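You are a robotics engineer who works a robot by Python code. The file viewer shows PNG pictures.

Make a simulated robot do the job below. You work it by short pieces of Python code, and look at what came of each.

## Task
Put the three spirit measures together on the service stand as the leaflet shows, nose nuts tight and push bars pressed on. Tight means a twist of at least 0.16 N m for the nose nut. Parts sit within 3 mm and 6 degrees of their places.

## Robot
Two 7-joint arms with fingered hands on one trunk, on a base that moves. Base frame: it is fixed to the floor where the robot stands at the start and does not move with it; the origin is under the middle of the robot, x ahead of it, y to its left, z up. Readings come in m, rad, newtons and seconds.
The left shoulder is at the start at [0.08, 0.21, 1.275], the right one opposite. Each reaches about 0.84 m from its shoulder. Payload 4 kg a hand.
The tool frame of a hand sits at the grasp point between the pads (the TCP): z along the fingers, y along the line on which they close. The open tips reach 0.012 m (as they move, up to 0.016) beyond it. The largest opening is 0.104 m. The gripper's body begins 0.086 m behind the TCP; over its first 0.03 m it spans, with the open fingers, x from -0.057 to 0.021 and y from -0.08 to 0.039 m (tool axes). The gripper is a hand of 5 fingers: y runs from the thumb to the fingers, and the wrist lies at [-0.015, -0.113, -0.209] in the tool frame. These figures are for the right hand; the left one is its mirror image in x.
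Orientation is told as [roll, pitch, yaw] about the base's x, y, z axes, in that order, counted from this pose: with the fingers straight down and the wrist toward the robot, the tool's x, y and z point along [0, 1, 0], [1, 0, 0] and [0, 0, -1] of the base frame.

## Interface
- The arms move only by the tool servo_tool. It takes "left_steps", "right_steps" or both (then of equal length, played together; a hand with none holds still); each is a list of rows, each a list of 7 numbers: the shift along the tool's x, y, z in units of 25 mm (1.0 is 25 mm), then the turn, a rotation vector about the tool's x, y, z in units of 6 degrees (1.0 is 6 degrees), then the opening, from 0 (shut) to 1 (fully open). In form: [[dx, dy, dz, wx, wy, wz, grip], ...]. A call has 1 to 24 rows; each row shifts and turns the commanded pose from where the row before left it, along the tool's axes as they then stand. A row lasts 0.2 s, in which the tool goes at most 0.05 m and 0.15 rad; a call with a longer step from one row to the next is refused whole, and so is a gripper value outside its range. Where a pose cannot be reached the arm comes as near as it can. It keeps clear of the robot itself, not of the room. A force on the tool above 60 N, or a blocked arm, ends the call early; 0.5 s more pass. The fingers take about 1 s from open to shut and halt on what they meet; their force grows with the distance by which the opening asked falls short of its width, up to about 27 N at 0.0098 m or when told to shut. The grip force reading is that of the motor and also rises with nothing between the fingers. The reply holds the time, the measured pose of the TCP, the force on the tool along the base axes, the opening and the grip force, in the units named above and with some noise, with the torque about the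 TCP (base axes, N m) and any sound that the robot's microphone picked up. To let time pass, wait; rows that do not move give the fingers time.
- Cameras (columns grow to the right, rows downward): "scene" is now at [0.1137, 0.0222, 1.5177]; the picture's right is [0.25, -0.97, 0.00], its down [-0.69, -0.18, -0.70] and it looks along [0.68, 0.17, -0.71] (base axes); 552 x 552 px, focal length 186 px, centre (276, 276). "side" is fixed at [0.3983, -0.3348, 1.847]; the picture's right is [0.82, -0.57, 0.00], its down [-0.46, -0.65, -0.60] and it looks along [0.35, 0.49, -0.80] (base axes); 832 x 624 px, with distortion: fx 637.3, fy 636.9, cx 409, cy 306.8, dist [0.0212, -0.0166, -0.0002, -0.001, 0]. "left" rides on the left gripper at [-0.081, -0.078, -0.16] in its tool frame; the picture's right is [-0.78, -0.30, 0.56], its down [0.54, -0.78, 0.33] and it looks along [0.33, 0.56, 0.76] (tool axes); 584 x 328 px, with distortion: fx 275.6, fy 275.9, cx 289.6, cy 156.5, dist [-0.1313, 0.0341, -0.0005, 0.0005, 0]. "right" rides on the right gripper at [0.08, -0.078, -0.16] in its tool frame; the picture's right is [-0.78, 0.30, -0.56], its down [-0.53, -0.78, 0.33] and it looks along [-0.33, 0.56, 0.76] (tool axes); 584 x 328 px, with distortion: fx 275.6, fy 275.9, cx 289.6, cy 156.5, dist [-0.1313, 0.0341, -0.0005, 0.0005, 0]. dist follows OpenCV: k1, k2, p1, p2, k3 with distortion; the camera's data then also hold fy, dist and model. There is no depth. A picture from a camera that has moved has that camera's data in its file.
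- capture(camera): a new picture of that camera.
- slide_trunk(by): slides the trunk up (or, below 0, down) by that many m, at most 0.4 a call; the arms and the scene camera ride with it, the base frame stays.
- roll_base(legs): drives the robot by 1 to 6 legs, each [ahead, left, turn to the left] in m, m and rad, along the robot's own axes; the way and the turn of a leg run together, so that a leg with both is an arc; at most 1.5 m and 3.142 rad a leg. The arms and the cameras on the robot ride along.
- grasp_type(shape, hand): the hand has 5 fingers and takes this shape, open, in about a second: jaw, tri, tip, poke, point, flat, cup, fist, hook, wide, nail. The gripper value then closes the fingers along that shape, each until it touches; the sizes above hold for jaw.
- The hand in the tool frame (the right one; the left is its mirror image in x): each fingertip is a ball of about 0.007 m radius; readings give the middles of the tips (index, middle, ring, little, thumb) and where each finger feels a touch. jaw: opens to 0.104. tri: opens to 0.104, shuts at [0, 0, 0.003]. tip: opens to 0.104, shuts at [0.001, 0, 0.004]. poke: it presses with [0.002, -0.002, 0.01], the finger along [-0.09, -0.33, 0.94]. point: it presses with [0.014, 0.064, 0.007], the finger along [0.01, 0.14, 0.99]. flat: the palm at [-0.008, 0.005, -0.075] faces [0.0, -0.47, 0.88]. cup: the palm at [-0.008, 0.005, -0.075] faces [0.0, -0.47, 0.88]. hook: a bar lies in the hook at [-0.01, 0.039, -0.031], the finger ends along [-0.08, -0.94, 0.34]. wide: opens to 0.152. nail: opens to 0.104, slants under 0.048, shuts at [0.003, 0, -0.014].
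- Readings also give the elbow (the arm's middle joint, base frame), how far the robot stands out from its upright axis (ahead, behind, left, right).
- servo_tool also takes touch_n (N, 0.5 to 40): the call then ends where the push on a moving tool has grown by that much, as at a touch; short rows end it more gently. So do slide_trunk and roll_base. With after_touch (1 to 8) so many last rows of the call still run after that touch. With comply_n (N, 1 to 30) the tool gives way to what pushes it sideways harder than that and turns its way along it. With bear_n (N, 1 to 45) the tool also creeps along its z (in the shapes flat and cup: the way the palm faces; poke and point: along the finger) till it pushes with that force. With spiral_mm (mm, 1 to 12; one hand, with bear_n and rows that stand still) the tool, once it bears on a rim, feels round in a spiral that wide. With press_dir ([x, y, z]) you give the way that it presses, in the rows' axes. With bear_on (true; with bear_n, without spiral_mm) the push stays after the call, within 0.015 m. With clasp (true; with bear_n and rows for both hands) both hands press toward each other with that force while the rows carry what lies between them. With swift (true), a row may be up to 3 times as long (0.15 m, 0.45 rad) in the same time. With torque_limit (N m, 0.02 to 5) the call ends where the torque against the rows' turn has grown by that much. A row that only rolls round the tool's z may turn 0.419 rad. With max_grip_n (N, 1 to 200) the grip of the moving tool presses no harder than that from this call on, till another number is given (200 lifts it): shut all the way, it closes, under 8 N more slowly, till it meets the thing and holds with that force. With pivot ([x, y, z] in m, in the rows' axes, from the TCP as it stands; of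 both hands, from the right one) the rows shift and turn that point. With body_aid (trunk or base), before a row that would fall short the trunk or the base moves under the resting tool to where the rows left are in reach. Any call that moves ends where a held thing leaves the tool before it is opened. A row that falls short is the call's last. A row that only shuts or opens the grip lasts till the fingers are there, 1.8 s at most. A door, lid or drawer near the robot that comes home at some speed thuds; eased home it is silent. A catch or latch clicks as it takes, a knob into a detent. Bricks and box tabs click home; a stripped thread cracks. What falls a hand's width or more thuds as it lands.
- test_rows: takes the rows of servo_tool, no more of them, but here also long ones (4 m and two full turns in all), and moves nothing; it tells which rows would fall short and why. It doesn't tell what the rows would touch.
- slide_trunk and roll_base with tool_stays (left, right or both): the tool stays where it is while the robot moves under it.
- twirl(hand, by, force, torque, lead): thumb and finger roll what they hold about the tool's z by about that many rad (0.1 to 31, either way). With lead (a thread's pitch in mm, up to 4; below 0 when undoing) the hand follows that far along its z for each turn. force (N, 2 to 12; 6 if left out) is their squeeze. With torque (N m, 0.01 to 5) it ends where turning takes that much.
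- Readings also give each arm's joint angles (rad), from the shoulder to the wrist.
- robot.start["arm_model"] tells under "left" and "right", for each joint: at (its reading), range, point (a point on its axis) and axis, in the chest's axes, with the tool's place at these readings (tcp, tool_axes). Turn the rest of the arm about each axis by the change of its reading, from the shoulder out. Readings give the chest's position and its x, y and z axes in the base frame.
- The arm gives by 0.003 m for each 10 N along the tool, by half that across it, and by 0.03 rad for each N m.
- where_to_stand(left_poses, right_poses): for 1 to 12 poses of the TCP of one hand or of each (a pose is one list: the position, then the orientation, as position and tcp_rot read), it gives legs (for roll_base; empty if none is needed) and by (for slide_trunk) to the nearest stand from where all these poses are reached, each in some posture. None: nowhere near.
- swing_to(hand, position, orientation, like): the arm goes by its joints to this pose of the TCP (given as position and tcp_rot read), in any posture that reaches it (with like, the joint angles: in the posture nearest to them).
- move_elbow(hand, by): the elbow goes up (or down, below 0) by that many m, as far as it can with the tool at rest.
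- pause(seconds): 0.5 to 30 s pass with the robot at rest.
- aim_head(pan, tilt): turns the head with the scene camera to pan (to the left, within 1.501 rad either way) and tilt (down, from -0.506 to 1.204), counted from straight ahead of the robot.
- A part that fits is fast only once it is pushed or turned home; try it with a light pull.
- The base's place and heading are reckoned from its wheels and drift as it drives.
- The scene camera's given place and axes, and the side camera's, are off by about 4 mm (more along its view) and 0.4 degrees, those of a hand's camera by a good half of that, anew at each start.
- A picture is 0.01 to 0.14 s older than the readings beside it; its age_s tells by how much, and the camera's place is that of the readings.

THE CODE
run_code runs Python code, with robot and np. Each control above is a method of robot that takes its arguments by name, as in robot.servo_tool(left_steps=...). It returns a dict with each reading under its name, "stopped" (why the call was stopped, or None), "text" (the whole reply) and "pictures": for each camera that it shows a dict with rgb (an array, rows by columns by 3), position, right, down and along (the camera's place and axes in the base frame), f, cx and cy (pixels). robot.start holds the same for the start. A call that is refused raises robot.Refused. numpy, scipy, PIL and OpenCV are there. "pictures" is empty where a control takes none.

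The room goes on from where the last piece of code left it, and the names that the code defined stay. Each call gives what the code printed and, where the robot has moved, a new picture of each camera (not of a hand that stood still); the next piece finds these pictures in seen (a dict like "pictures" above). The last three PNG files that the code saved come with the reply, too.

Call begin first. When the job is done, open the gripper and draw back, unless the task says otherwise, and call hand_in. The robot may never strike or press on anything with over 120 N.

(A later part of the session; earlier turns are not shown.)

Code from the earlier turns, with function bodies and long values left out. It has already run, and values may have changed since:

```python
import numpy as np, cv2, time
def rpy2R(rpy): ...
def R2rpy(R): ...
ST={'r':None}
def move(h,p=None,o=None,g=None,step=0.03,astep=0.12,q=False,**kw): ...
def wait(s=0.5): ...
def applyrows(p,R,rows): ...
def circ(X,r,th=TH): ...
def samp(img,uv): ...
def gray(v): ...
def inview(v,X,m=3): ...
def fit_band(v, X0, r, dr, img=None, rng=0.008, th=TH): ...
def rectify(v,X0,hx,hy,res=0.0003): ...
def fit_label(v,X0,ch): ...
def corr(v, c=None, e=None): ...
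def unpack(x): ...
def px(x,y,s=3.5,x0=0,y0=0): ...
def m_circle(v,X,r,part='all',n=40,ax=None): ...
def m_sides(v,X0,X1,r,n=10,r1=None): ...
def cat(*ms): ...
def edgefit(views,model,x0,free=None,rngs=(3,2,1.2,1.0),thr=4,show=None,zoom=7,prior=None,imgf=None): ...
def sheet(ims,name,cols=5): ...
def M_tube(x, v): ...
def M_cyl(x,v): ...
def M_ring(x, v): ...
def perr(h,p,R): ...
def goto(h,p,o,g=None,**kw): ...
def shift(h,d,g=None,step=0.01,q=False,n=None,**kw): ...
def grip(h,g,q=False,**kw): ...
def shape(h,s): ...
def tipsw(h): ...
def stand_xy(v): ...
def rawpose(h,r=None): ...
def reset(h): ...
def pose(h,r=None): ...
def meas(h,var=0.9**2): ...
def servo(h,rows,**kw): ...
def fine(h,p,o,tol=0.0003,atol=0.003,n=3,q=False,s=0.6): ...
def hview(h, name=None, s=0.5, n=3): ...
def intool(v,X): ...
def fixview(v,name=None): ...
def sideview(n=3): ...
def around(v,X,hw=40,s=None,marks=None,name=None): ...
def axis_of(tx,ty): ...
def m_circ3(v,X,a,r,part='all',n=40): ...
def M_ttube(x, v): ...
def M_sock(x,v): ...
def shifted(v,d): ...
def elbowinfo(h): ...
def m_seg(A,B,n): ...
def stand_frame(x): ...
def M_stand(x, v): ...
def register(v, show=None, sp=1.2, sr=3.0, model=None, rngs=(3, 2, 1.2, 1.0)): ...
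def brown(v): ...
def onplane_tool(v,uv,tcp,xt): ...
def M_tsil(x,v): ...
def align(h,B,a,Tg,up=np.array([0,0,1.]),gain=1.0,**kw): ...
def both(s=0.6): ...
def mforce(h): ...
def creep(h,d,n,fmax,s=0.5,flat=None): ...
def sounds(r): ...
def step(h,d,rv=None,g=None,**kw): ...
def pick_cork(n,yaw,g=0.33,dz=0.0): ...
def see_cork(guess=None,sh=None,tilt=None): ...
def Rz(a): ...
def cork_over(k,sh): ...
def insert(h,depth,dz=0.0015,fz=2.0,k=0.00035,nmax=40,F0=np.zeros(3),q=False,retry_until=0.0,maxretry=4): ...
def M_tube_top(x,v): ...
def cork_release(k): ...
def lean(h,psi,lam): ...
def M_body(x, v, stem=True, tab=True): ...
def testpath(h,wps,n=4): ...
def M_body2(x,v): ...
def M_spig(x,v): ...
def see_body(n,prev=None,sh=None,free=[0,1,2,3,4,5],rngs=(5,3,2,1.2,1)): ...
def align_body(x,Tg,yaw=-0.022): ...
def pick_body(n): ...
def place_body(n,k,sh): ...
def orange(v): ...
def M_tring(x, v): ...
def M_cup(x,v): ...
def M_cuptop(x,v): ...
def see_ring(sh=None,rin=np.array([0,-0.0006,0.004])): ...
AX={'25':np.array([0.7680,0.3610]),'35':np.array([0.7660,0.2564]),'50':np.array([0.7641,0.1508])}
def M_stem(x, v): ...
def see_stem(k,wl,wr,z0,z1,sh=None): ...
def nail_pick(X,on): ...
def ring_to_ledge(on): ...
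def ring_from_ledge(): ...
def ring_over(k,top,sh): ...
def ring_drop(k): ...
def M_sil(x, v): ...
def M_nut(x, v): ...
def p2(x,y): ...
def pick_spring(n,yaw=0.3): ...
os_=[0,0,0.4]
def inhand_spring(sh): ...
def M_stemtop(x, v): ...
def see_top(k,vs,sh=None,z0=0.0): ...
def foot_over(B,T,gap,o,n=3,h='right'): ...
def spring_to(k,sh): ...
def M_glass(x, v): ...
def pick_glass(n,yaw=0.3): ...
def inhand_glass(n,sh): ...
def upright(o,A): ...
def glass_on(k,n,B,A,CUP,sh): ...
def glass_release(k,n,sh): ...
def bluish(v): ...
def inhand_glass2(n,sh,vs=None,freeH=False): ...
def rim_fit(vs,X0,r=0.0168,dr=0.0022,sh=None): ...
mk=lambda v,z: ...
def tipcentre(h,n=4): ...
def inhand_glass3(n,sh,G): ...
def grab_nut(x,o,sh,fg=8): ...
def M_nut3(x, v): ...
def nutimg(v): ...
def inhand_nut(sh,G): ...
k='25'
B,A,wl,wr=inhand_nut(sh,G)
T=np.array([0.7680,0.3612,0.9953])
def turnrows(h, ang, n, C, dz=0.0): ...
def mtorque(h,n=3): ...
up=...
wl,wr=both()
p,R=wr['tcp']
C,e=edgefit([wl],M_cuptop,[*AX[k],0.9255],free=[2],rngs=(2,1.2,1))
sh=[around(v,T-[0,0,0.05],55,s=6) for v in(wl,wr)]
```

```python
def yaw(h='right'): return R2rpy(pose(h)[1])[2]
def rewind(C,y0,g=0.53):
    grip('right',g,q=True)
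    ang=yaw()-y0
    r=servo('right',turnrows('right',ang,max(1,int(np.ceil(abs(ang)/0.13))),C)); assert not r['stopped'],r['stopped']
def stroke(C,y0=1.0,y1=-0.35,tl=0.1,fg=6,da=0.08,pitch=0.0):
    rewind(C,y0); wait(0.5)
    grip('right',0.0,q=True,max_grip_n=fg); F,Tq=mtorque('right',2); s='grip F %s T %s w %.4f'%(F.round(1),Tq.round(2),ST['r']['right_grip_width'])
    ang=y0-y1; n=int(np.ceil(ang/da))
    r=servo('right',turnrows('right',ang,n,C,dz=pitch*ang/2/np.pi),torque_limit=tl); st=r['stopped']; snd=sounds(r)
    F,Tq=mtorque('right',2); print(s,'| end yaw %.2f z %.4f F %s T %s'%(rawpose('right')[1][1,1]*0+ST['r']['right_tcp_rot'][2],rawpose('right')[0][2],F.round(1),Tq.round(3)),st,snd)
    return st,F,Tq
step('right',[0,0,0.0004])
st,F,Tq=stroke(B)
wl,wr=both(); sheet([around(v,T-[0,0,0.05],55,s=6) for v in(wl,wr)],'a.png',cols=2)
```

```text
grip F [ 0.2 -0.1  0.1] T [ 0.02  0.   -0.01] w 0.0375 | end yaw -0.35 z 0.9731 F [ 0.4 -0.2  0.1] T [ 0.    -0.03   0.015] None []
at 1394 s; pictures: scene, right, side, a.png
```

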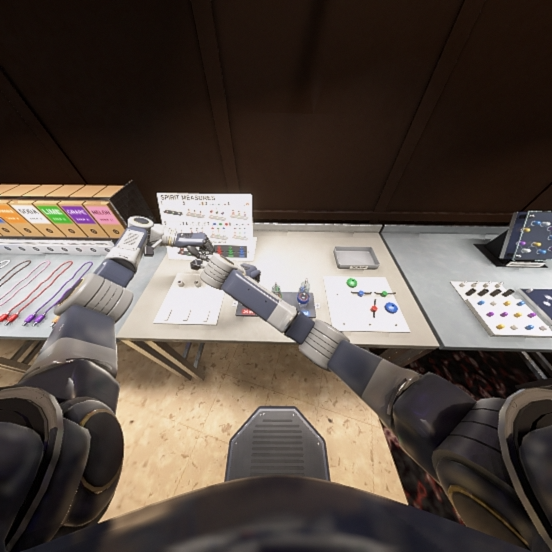

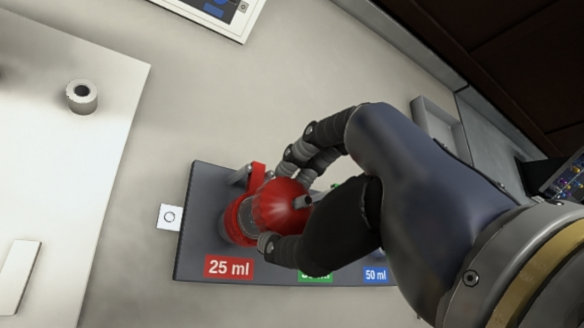

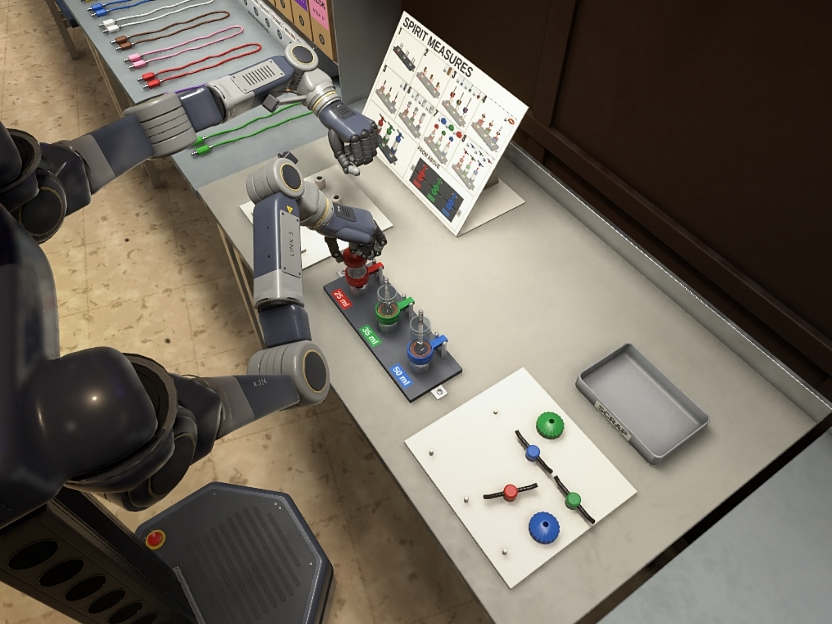

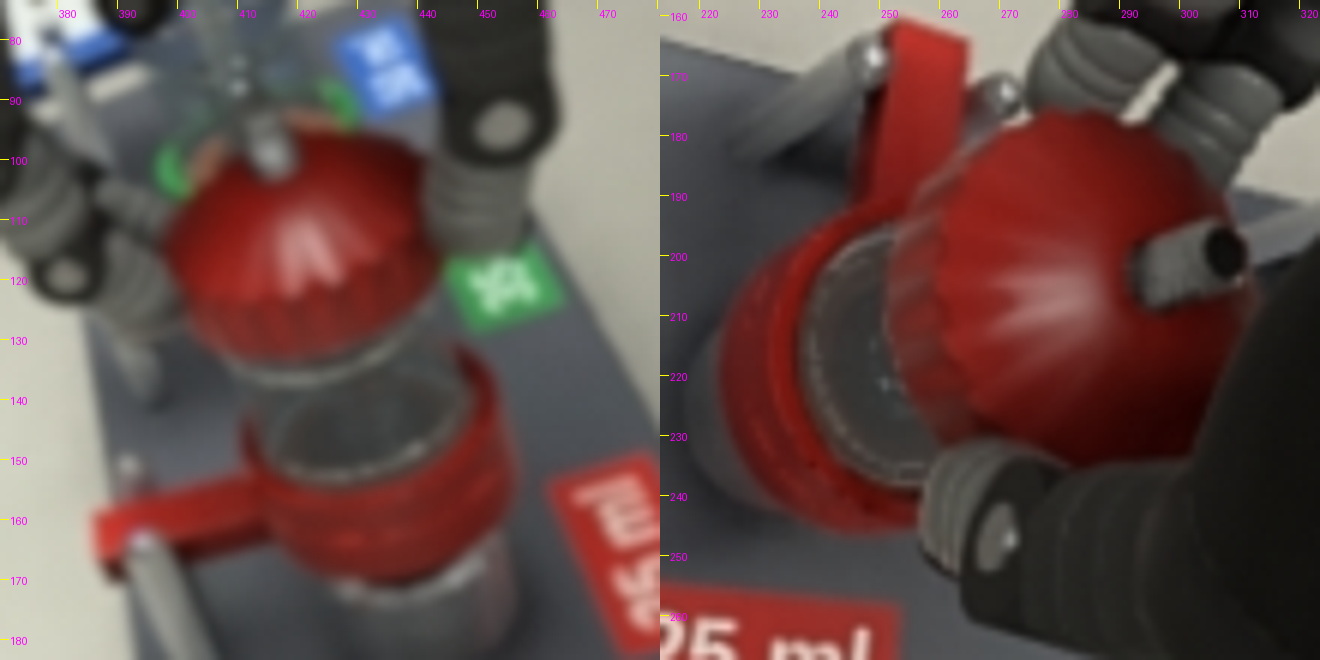

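```python
def nut_z(k,z0,sh=None):
    wl,wr=both(0.5)
    x,e=edgefit([wl,wr],M_nut3,[*AX[k],z0,0,0,0.0222,0.0132,0.0235],free=[0,1,2],show=sh,rngs=(3,2,1.5,1.2),thr=8,imgf=nutimg)
    return x[:3],intool(wr,x[:3]),e
zn=0.9595
for i in range(5):
    X,Bt,e=nut_z(k,zn); zn=X[2]; print('nut',X,'in tool',(Bt*1000).round(1),e)
    st,F,Tq=stroke(B,pitch=0.00125)
    if st or abs(Tq[2])>0.07 or np.linalg.norm(F)>5: break
X,Bt,e=nut_z(k,zn); zn=X[2]; print('nut',X,'in tool',(Bt*1000).round(1),e)
wl,wr=both(); sheet([around(v,T-[0,0,0.05],55,s=6) for v in(wl,wr)],'a.png',cols=2)
```

```text
nut [0.7683 0.3614 0.9587] in tool [-1.5 -1.6 12.8] 0.44
grip F [0.  0.  0.2] T [-0.02 -0.01  0.02] w 0.0374 | end yaw -0.35 z 0.9735 F [0.2 0.1 0.3] T [-0.02 -0.03  0.01] None []
nut [0.7702 0.3612 0.9581] in tool [-1.4 -0.4 13.7] 0.42
grip F [-0.2  0.2  0.1] T [0.   0.02 0.  ] w 0.0371 | end yaw -0.35 z 0.9749 F [ 0.5 -0.3  0. ] T [-0.01  -0.015  0.04 ] None []
nut [0.7708 0.3653 0.9592] in tool [ 1.5 -1.5 13.5] 0.42
grip F [-0.  -0.2  0.1] T [0.02 0.01 0.01] w 0.0377 | end yaw -0.35 z 0.9731 F [ 0.8 -0.4  0. ] T [-0.015 -0.05   0.035] None []
nut [0.7711 0.3645 0.9595] in tool [-0.1 -1.3 12.8] 0.46
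grip F [-0.  -0.   0.1] T [-0.01 -0.01  0.02] w 0.0385 | end yaw -0.35 z 0.9743 F [ 0.6 -0.3  0.2] T [-0.02  -0.04   0.045] None []
nut [0.7708 0.3647 0.9584] in tool [-0.7 -1.9 14.7] 0.44
grip F [ 0.1 -0.2  0.1] T [-0.01  0.01 -0.01] w 0.0383 | end yaw -0.35 z 0.9747 F [ 0.8 -0.3  0.1] T [-0.03  -0.075  0.035] None []
nut [0.7673 0.36   0.9572] in tool [-7.6 -3.7 14.9] 0.28
at 1458 s; pictures: scene, right, side, a.png
```

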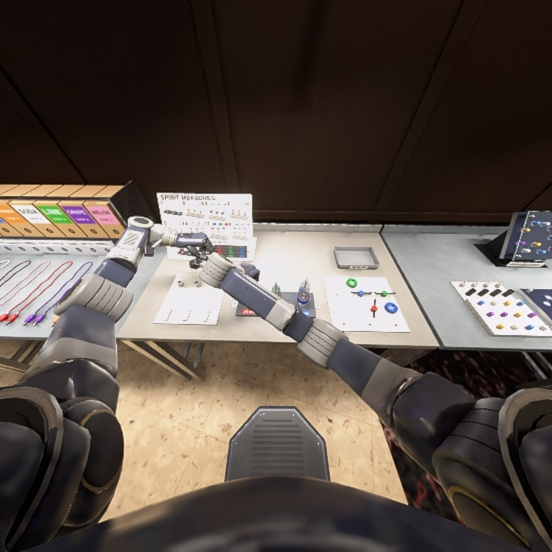

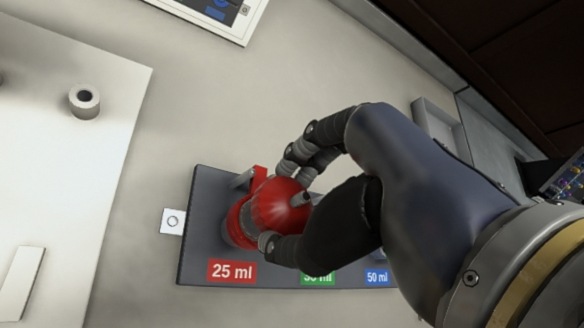

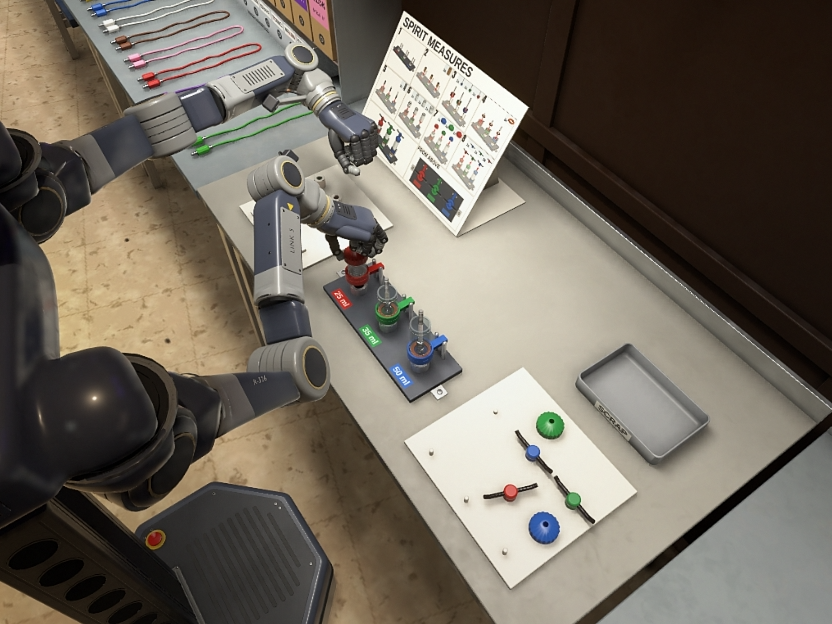

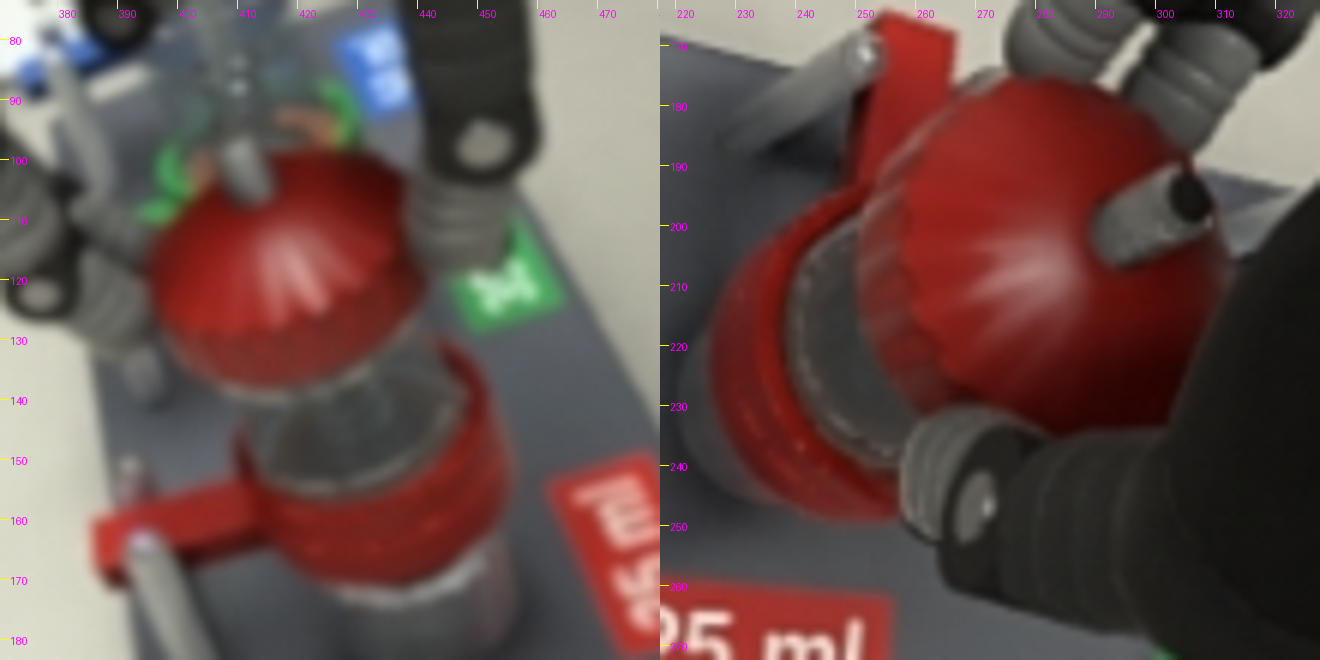

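```python
print(rawpose('right')[0],pose('right')[0])
grip('right',0.56,q=True); wait(1.0)
def see_nut(k,z0,sh=None,vs=None,guess=None,tilt=False):
    wl,wr=vs or both(0.5)
    g=AX[k] if guess is None else guess
    x,e=edgefit([wl,wr],M_nut3,[g[0],g[1],z0,0,0,0.0222,0.0132,0.0235],free=[0,1,2,3,4] if tilt else [0,1,2],show=sh,rngs=(5,4,3,2,1.5,1.2),thr=8,imgf=nutimg)
    return x,e,wl,wr
sh=[]
x,e,wl,wr=see_nut(k,0.957,sh,guess=(0.770,0.363)); print(x,e,intool(wr,x[:3])*1000,wr['reg'])
C,e=edgefit([wl,wr],M_cuptop,[*AX[k],0.9255],rngs=(2,1.2,1),show=sh); print(C,e)
sheet(sh,'b.png')
sheet([around(v,T-[0,0,0.05],55,s=6) for v in(wl,wr)],'a.png',cols=2)
```

```text
[0.7733 0.3679 0.9747] [0.7733 0.3676 0.9741]
[0.7679 0.3602 0.9571 0.     0.     0.0222 0.0132 0.0235] 0.38 [-7.5608 -2.6837 14.6227] (array([-0.4, -1.2, -2.5,  0.9, -3. ,  0.6]), 0.27)
[0.7679 0.3604 0.9247] 0.28
at 1461 s; pictures: scene, right, side, b.png, a.png
```

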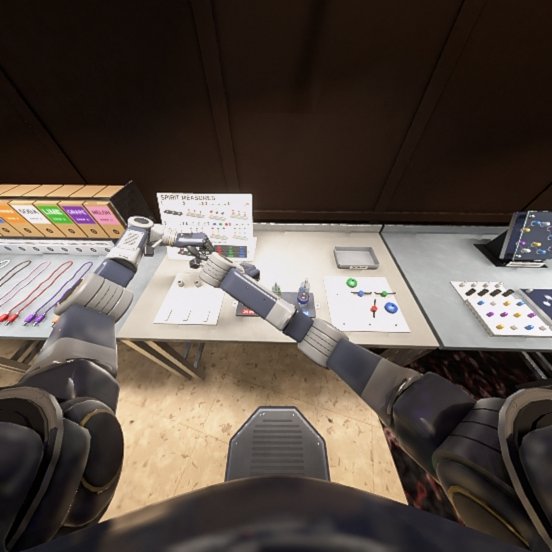

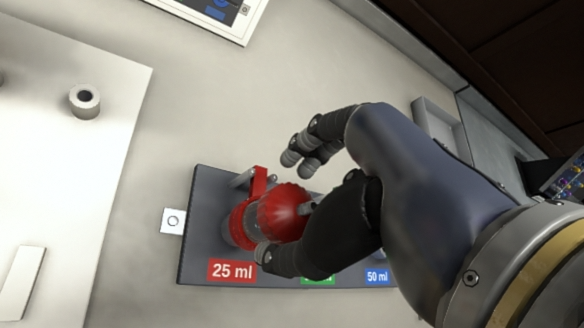

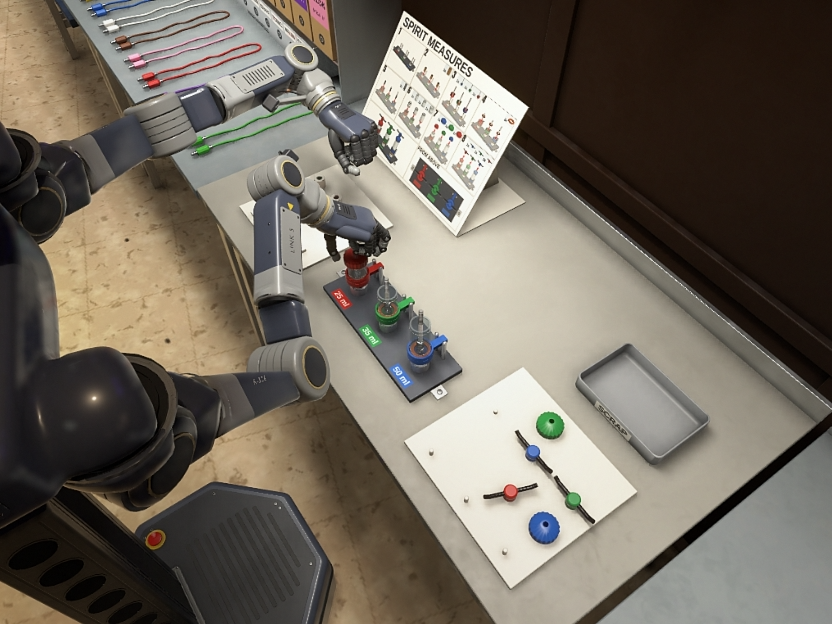

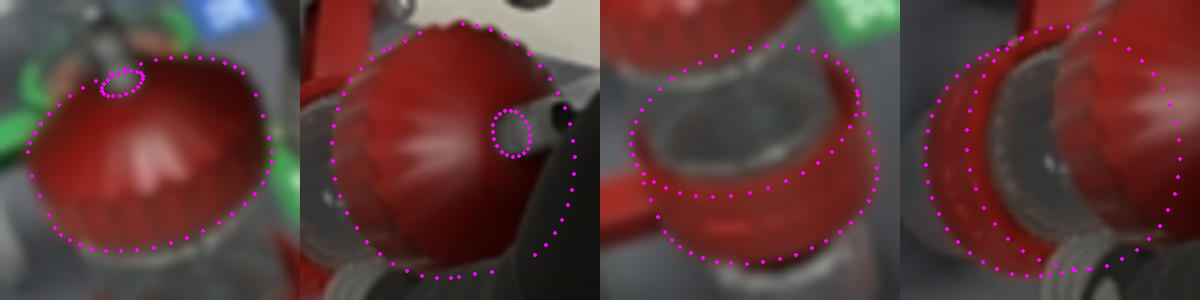

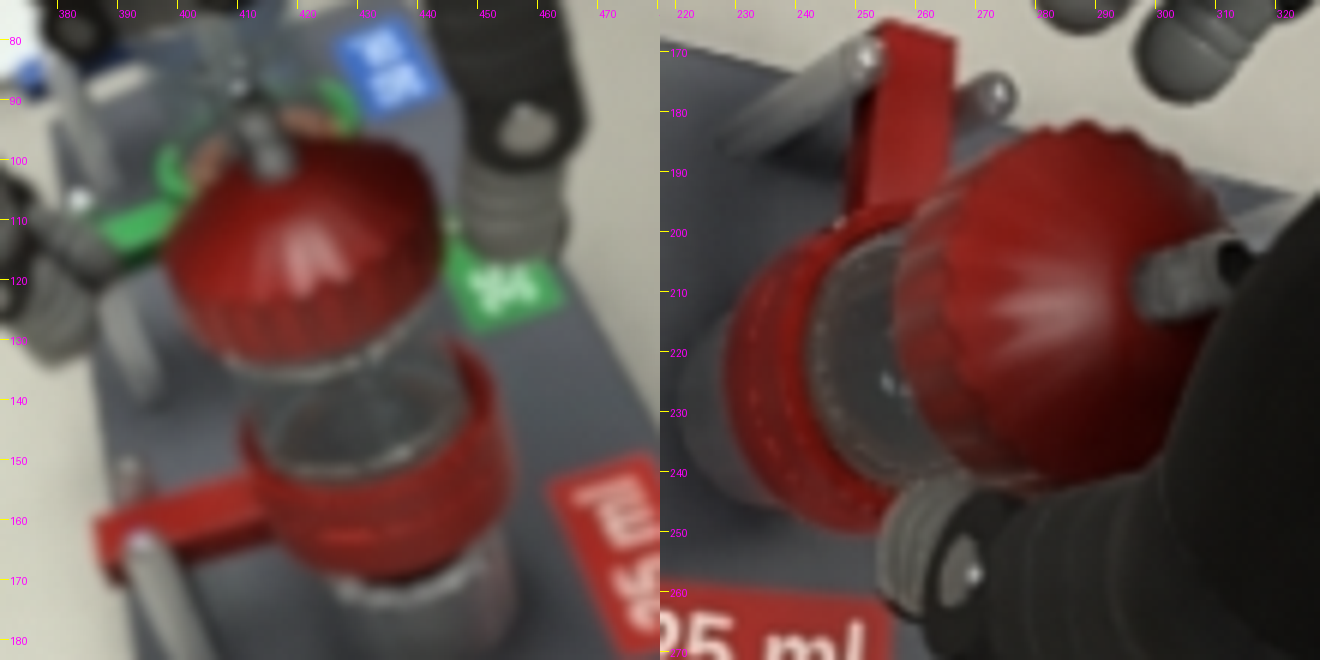

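```python
CN=np.array([-0.0003,-0.0012,0.0118])
ZN={'25':0.9571}
def centre_on_nut(k,y0,sh=None,g=0.56,n=2):
    grip('right',g,q=True)
    R=rpy2R([0,0,y0]); N=np.r_[AX[k],ZN[k]]
    p,Ra=pose('right'); off=OFFR.copy()
    r=move('right',N+off-R@CN,R,q=True,step=0.004,astep=0.13); assert not r['stopped'],r['stopped']
    for i in range(n):
        x,e,wl,wr=see_nut(k,ZN[k],sh); ZN[k]=x[2]; t=intool(wr,x[:3]); d=wr['tcp'][1]@(t-CN)
        if np.linalg.norm(d)<0.0007: break
        assert np.linalg.norm(d)<0.005,d
        shift('right',d*0.9,q=True)
    wait(0.5); OFFR[:]=0.5*OFFR+0.5*(pose('right')[0]+pose('right')[1]@CN-np.r_[AX[k],ZN[k]])
    return x[:3],t,e
OFFR=np.array([0.0005,0.0012,0.0025])
def stroke2(k,y0=1.0,y1=-0.3,tl=0.09,fg=6,da=0.08,pitch=0.0015):
    X,t,e=centre_on_nut(k,y0)
    grip('right',0.0,q=True,max_grip_n=fg); step('right',[0,0,-0.0004]); F,Tq=mtorque('right',1); s='nut %s t %s e %.2f grip F %s'%(X,(t*1000).round(1),e,F.round(1))
    ang=y0-y1; n=int(np.ceil(ang/da))
    r=servo('right',turnrows('right',ang,n,CN,dz=pitch*ang/2/np.pi),torque_limit=tl); st=r['stopped']; snd=sounds(r)
    F,Tq=mtorque('right',2); print(s,'| end yaw %.2f p %s F %s T %s'%(ST['r']['right_tcp_rot'][2],rawpose('right')[0],F.round(1),Tq.round(3)),st,snd)
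    return st,F,Tq
# first come back onto the axis before swinging
R=pose('right')[1]; move('right',np.r_[AX[k],ZN[k]]+OFFR-R@CN,R,q=True,step=0.003)
for i in range(4):
    st,F,Tq=stroke2(k)
    if st or abs(Tq[2])>0.07 or np.linalg.norm(F)>5: break
wl,wr=both(); sheet([around(v,T-[0,0,0.05],55,s=6) for v in(wl,wr)],'a.png',cols=2)
```

```text
nut [0.7674 0.3616 0.9596] t [-0.3 -0.9 11.7] e 0.40 grip F [-0.2  0.4 -0. ] | end yaw -0.29 p [0.7687 0.3619 0.9729] F [ 0.4  0.3 -0.1] T [-0.015 -0.035  0.02 ] None []
nut [0.7671 0.3624 0.9594] t [ 0.4 -1.3 11.4] e 0.39 grip F [-0.  -0.   0.1] | end yaw -0.30 p [0.7687 0.3626 0.9724] F [0.2 0.6 0. ] T [-0.015 -0.035  0.025] None []
nut [0.7675 0.3625 0.9592] t [-0.6 -1.1 11.2] e 0.39 grip F [-0.2 -0.7  0. ] | end yaw -0.30 p [0.7685 0.3617 0.9708] F [-0.   0.2  0. ] T [ 0.01  -0.04   0.015] None []
nut [0.767  0.3625 0.9591] t [ 0.3 -1.3 11.7] e 0.37 grip F [ 0.1 -0.3 -0.2] | end yaw -0.30 p [0.7691 0.3615 0.9709] F [ 0.5  0.2 -0.1] T [ 0.005 -0.015  0.03 ] None []
at 1515 s; pictures: scene, right, side, a.png
```

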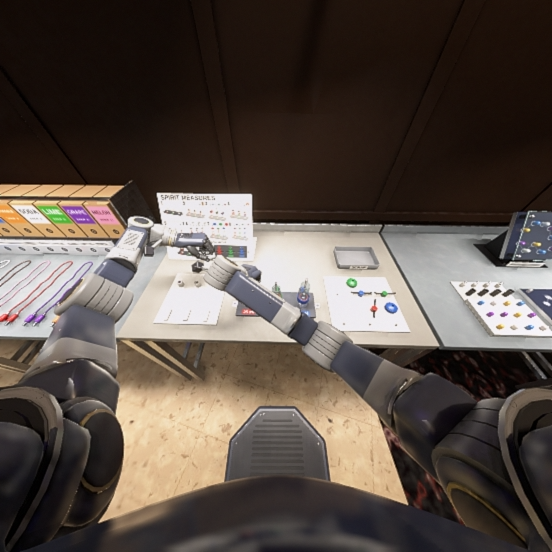

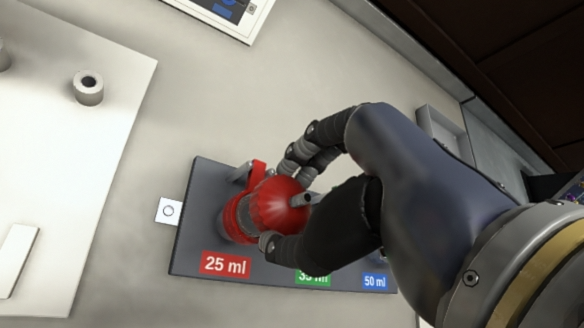

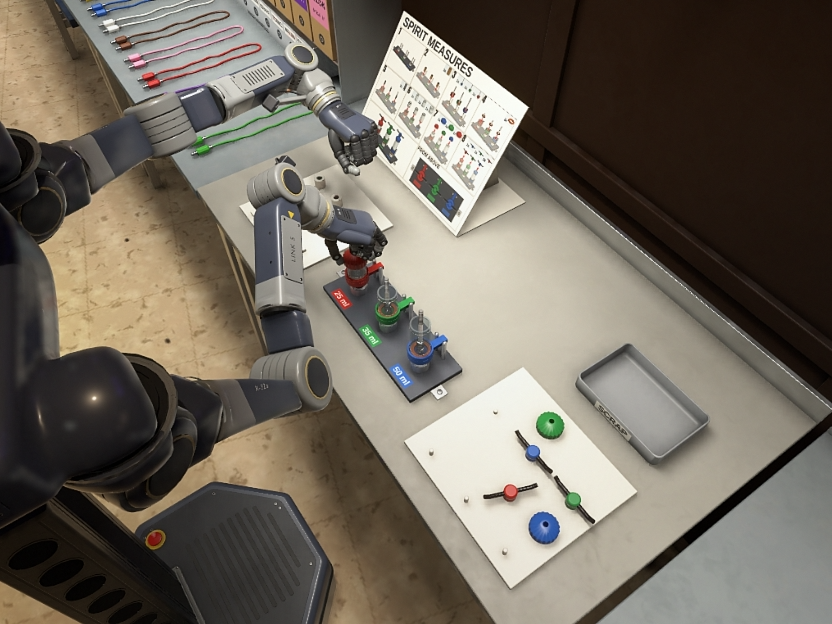

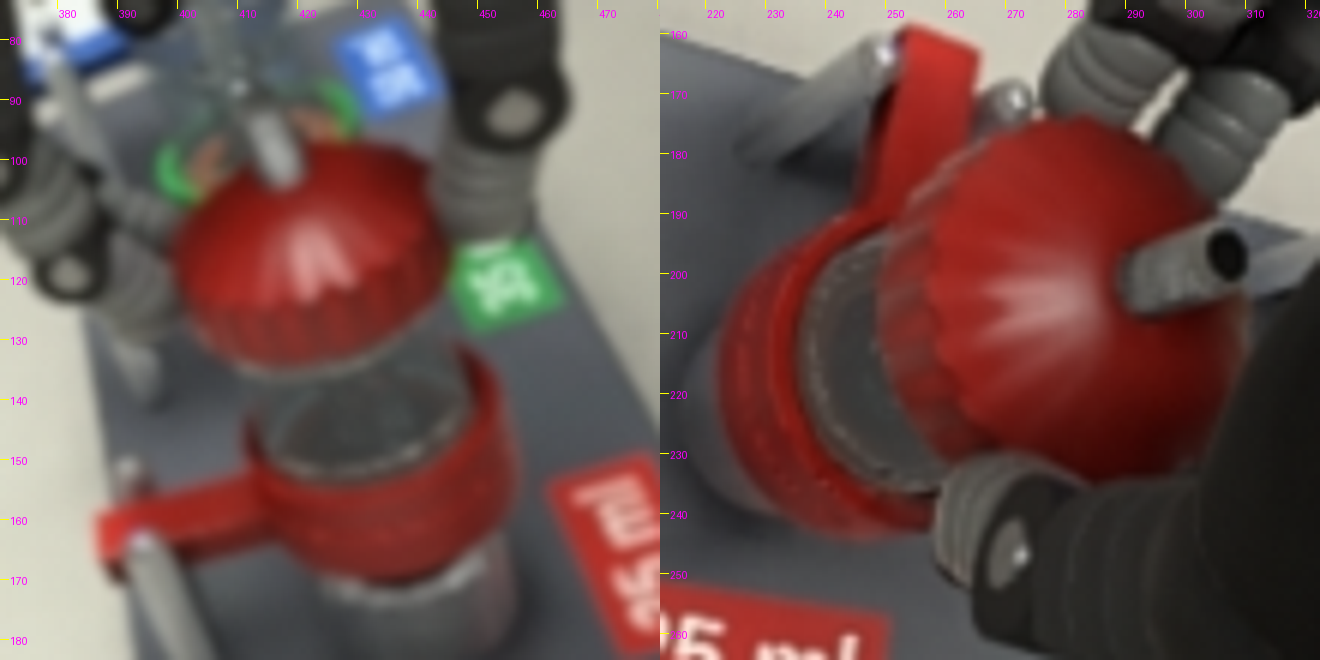

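```python
for i in range(8):
    st,F,Tq=stroke2(k,pitch=0.0012)
    if st or abs(Tq[2])>0.07 or np.linalg.norm(F)>5: break
wl,wr=both(); sheet([around(v,T-[0,0,0.05],55,s=6) for v in(wl,wr)],'a.png',cols=2)
```

```text
nut [0.7672 0.3627 0.9587] t [-0.1 -0.2 11.3] e 0.37 grip F [-0.2 -0.3  1.5] | end yaw -0.30 p [0.7695 0.3627 0.9718] F [ 0.6 -0.1 -0.2] T [-0.005 -0.055  0.025] None []
nut [0.7675 0.3624 0.9583] t [-0.9 -1.1 11.8] e 0.34 grip F [-0.   0.1 -0.1] | end yaw -0.30 p [0.7683 0.3617 0.9716] F [ 0.2  0.3 -0. ] T [-0.015 -0.03   0.015] None []
nut [0.7669 0.3625 0.9587] t [-0.6 -1.  11.9] e 0.40 grip F [0.1 0.8 0.7] | end yaw -0.29 p [0.7675 0.3631 0.9692] F [0.3 0.2 0.3] T [-0.005 -0.04   0.055] None []
nut [0.767  0.3621 0.9581] t [ 0.2 -0.8 12.2] e 0.38 grip F [0.2 0.3 0.3] | end yaw 0.00 p [0.7673 0.3616 0.9699] F [0.2 0.  0.4] T [-0.02  -0.035 -0.01 ] stopped in row 14 (right hand): the torque grew by the amount asked; the commanded pose is now the measured one []
at 1569 s; pictures: scene, right, side, a.png
```

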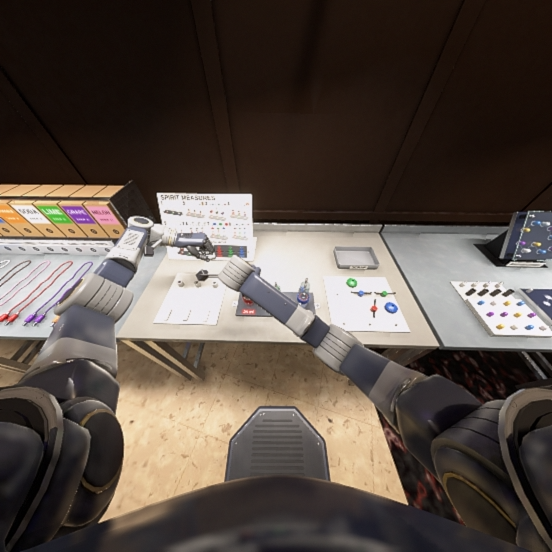

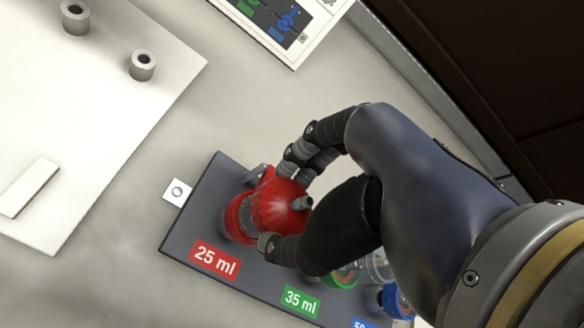

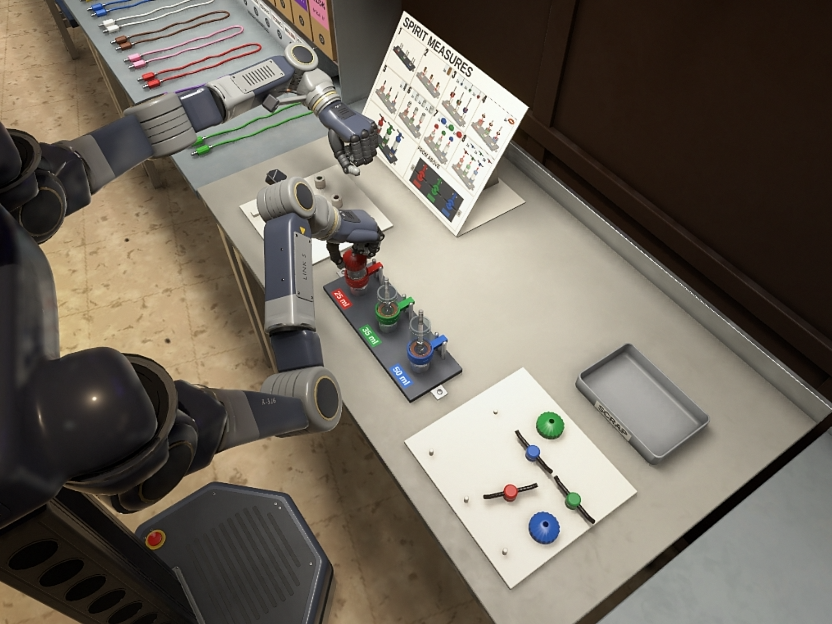

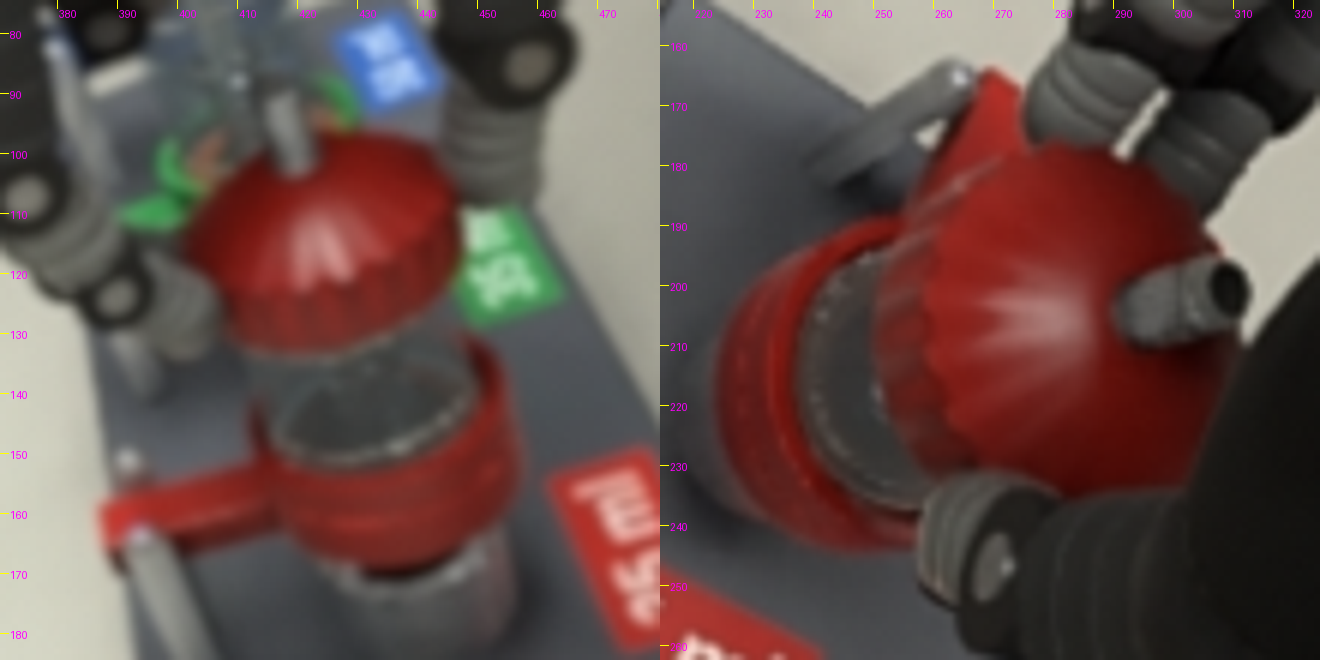

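```python
def tighten(k,y0=0.9,target=0.21,fg=12,da=0.04,nmax=28,press=2.0):
    X,t,e=centre_on_nut(k,y0); print('nut',X,(t*1000).round(1),e)
    F0,T0=mtorque('right',4); print('free',F0.round(2),T0.round(3))
    grip('right',0.0,q=True,max_grip_n=fg)
    for i in range(5):
        wait(0.5)
        if mforce('right')[2]>press*0.6: break
        step('right',[0,0,-0.0005])
    for i in range(nmax):
        r=servo('right',turnrows('right',da,1,CN)); F,Tq=mtorque('right',3); Tq=Tq-T0
        print(i,'yaw %.3f'%ST['r']['right_tcp_rot'][2],'F',F.round(1),'T',Tq.round(3),'w',ST['r']['right_grip_width'],r['stopped'] or '',sounds(r) or '')
        if Tq[2]>=target or np.linalg.norm(F)>12 or r['stopped']: break
    return Tq[2]
tq=tighten(k,target=0.13,nmax=15)
wl,wr=both(); sheet([around(v,T-[0,0,0.05],55,s=6) for v in(wl,wr)],'a.png',cols=2)
```

```text
nut [0.7672 0.3618 0.9574] [ 0.  -1.6 11.5] 0.36
free [0.11 0.16 0.03] [-0.     0.005  0.005]
0 yaw 0.867 F [0.3 0.1 1.9] T [ 0.03  -0.035  0.025] w 0.0369  
1 yaw 0.824 F [0.2 0.3 3.6] T [ 0.    -0.018  0.042] w 0.037  
2 yaw 0.786 F [0.2 1.7 2.3] T [ 0.047 -0.075  0.135] w 0.0369
at 1589 s; pictures: scene, right, side, a.png
```

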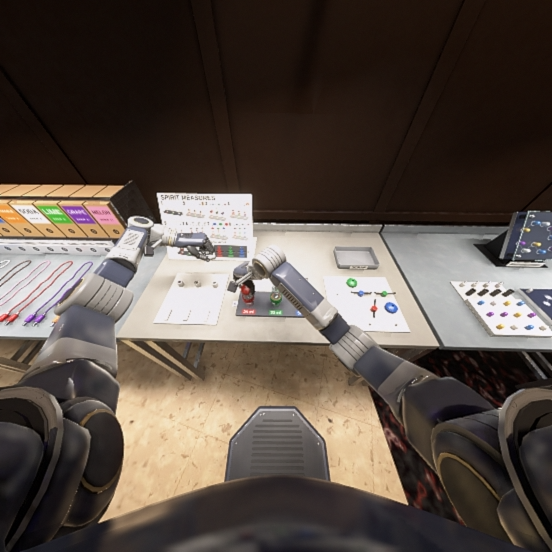

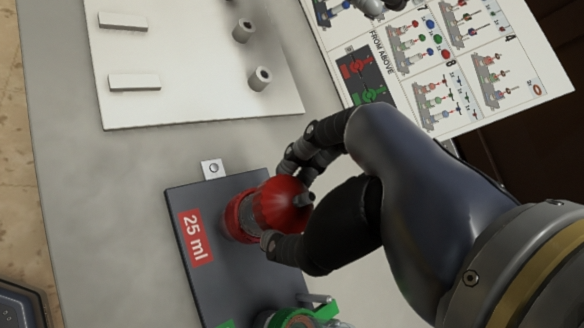

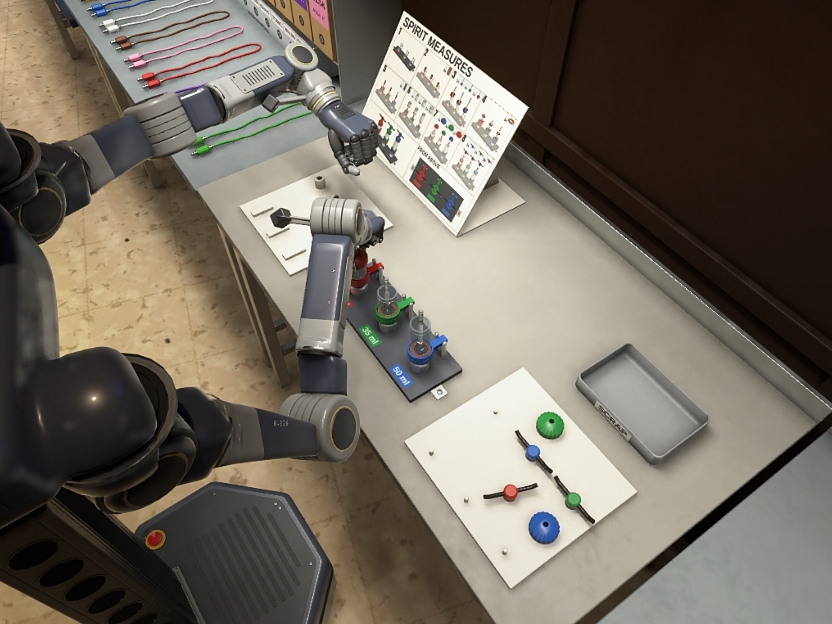

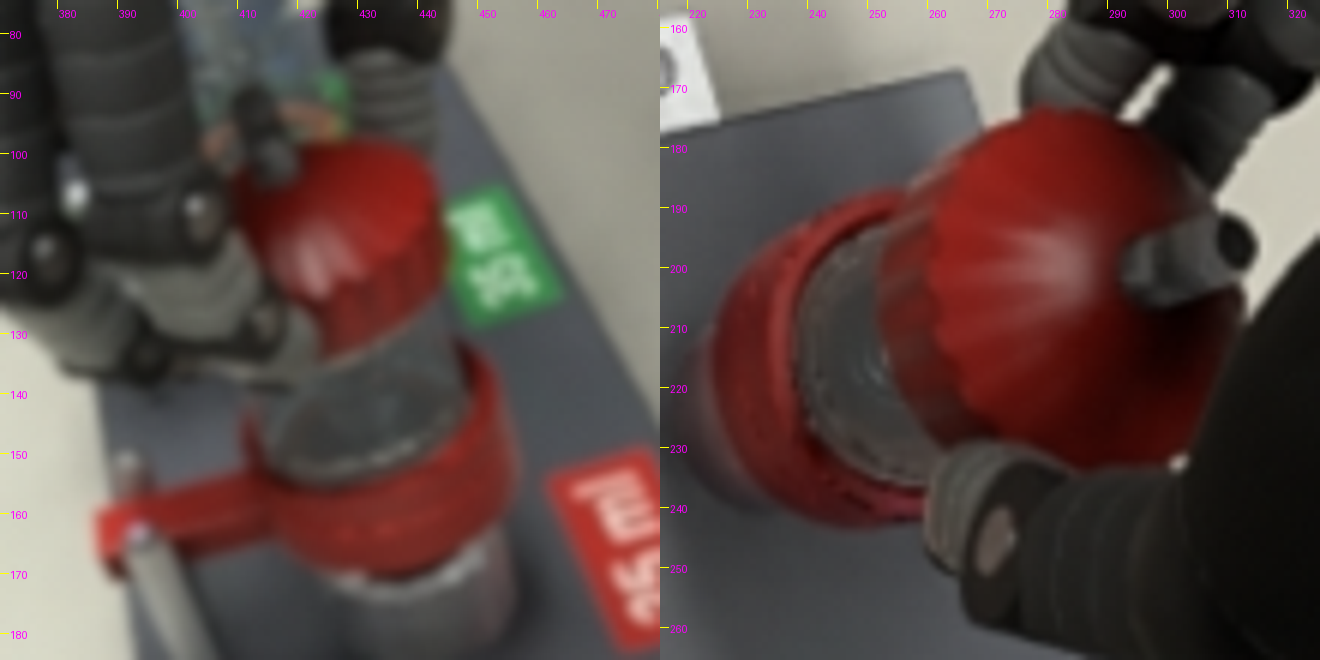

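```python
def tighten_more(target=0.215,da=0.02,nmax=20,T0=np.array([0,0,0.003])):
    for i in range(nmax):
        r=servo('right',turnrows('right',da,1,CN)); F,Tq=mtorque('right',4); Tq=Tq-T0
        print(i,'yaw %.3f'%ST['r']['right_tcp_rot'][2],'F',F.round(1),'T',Tq.round(3),'w',ST['r']['right_grip_width'],r['stopped'] or '',sounds(r) or '')
        if Tq[2]>=target or np.linalg.norm(F)>12 or r['stopped']: break
    return Tq[2]
print(mtorque('right',4))
tq=tighten_more(nmax=12)
wl,wr=both(); sheet([around(v,T-[0,0,0.05],55,s=6) for v in(wl,wr)],'a.png',cols=2)
```

```text
(array([0.7225, 2.2175, 2.3875]), array([ 0.0625, -0.0525,  0.165 ]))
0 yaw 0.769 F [0.3 2.3 3.5] T [ 0.023 -0.035  0.162] w 0.0372  
1 yaw 0.747 F [0.2 2.4 2.6] T [ 0.038 -0.038  0.194] w 0.0373  
2 yaw 0.729 F [1.  2.2 2.3] T [ 0.053 -0.028  0.19 ] w 0.0366  
3 yaw 0.706 F [0.3 2.6 2.4] T [ 0.055 -0.03   0.194] w 0.0356  
4 yaw 0.690 F [0.7 2.7 2. ] T [ 0.058 -0.06   0.205] w 0.036  
5 yaw 0.670 F [1.1 3.  2. ] T [ 0.082 -0.092  0.19 ] w 0.0355  
6 yaw 0.650 F [0.8 2.5 2.1] T [ 0.062 -0.04   0.21 ] w 0.0357  
7 yaw 0.631 F [0.6 3.1 2.1] T [ 0.058 -0.053  0.24 ] w 0.0364
at 1611 s; pictures: scene, right, side, a.png
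```

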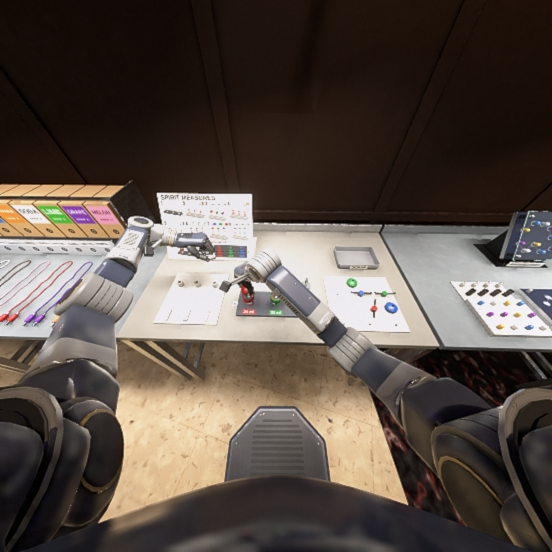

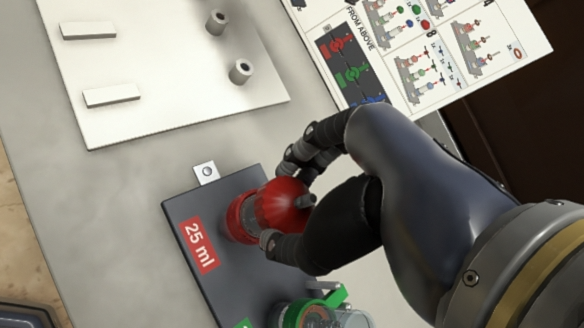

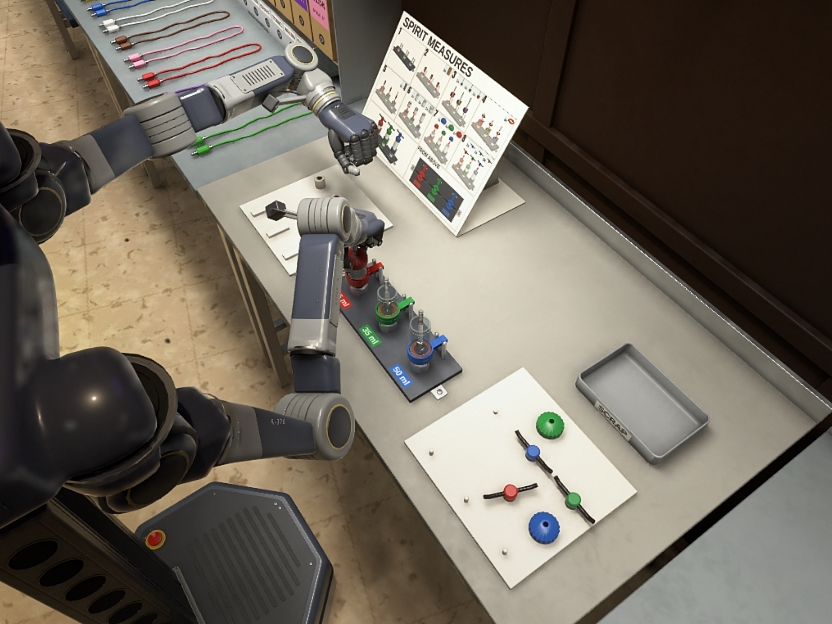

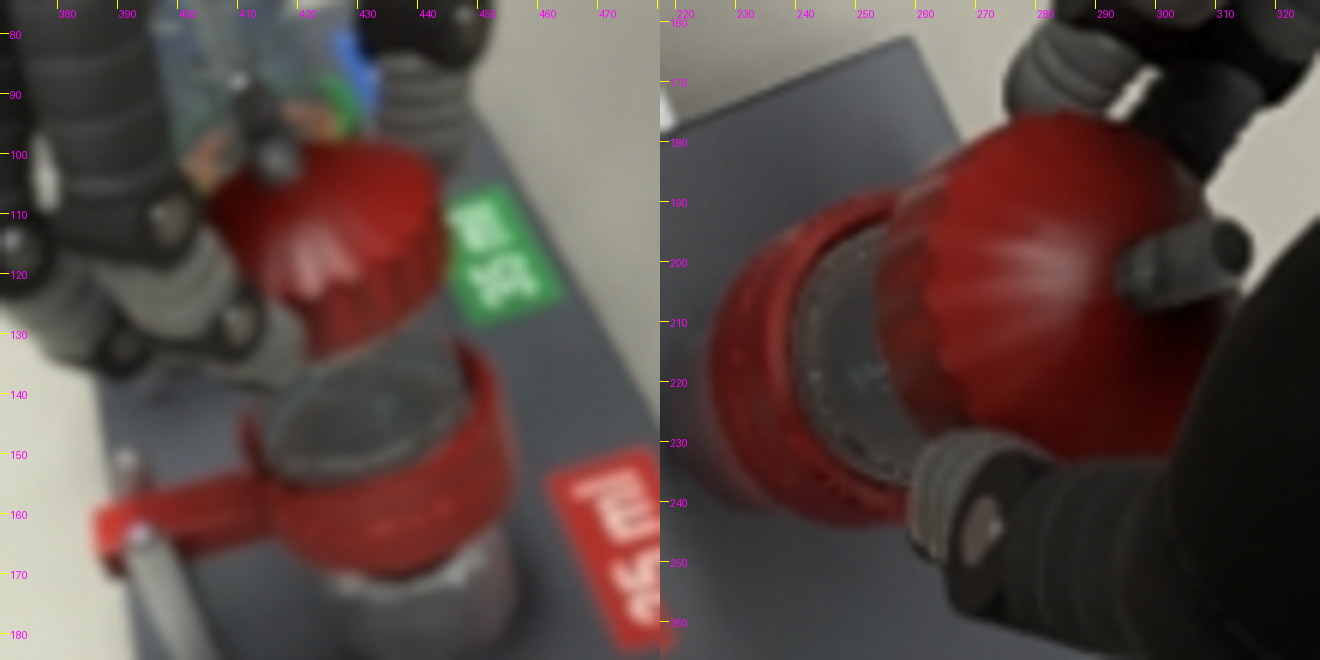

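```python
F,Tq=mtorque('right',10); print(F.round(2),Tq.round(3))
if Tq[2]<0.215:
    r=servo('right',turnrows('right',0.03,2,CN)); F,Tq=mtorque('right',10); print(F.round(2),Tq.round(3),sounds(r))
def nut_release(k,sh):
    r=servo('right',turnrows('right',-0.03,1,CN)); F,Tq=mtorque('right',2); print('eased',F.round(1),Tq.round(3))
    r=grip('right',0.56,q=True); print(sounds(r))
    r=shift('right',[0,0,0.05],step=0.008,touch_n=3,q=True); assert not r['stopped']
    move('right',None,os_,q=True)
    x,e,wl,wr=see_nut(k,ZN[k],sh); print('nut',x[:3],e)
    C,e=edgefit([wl,wr],M_cuptop,[*AX[k],0.9255],rngs=(2,1.2,1),show=sh); print('cup',C,e)
    return wl,wr
sh=[]; wl,wr=nut_release(k,sh); sheet(sh,'b.png')
sheet([around(v,T-[0,0,0.05],65,s=5) for v in(wl,wr)],'a.png',cols=2)
```

```text
[0.76 2.74 2.03] [ 0.038 -0.052  0.211]
[0.62 2.75 3.16] [ 0.037 -0.032  0.238] []
eased [0.5 2.4 2.2] [0.025 0.    0.145]
[]
nut [0.7676 0.3627 0.9579] 0.43
cup [0.7679 0.3624 0.9272] 0.33
at 1629 s; pictures: scene, right, side, b.png, a.png
```

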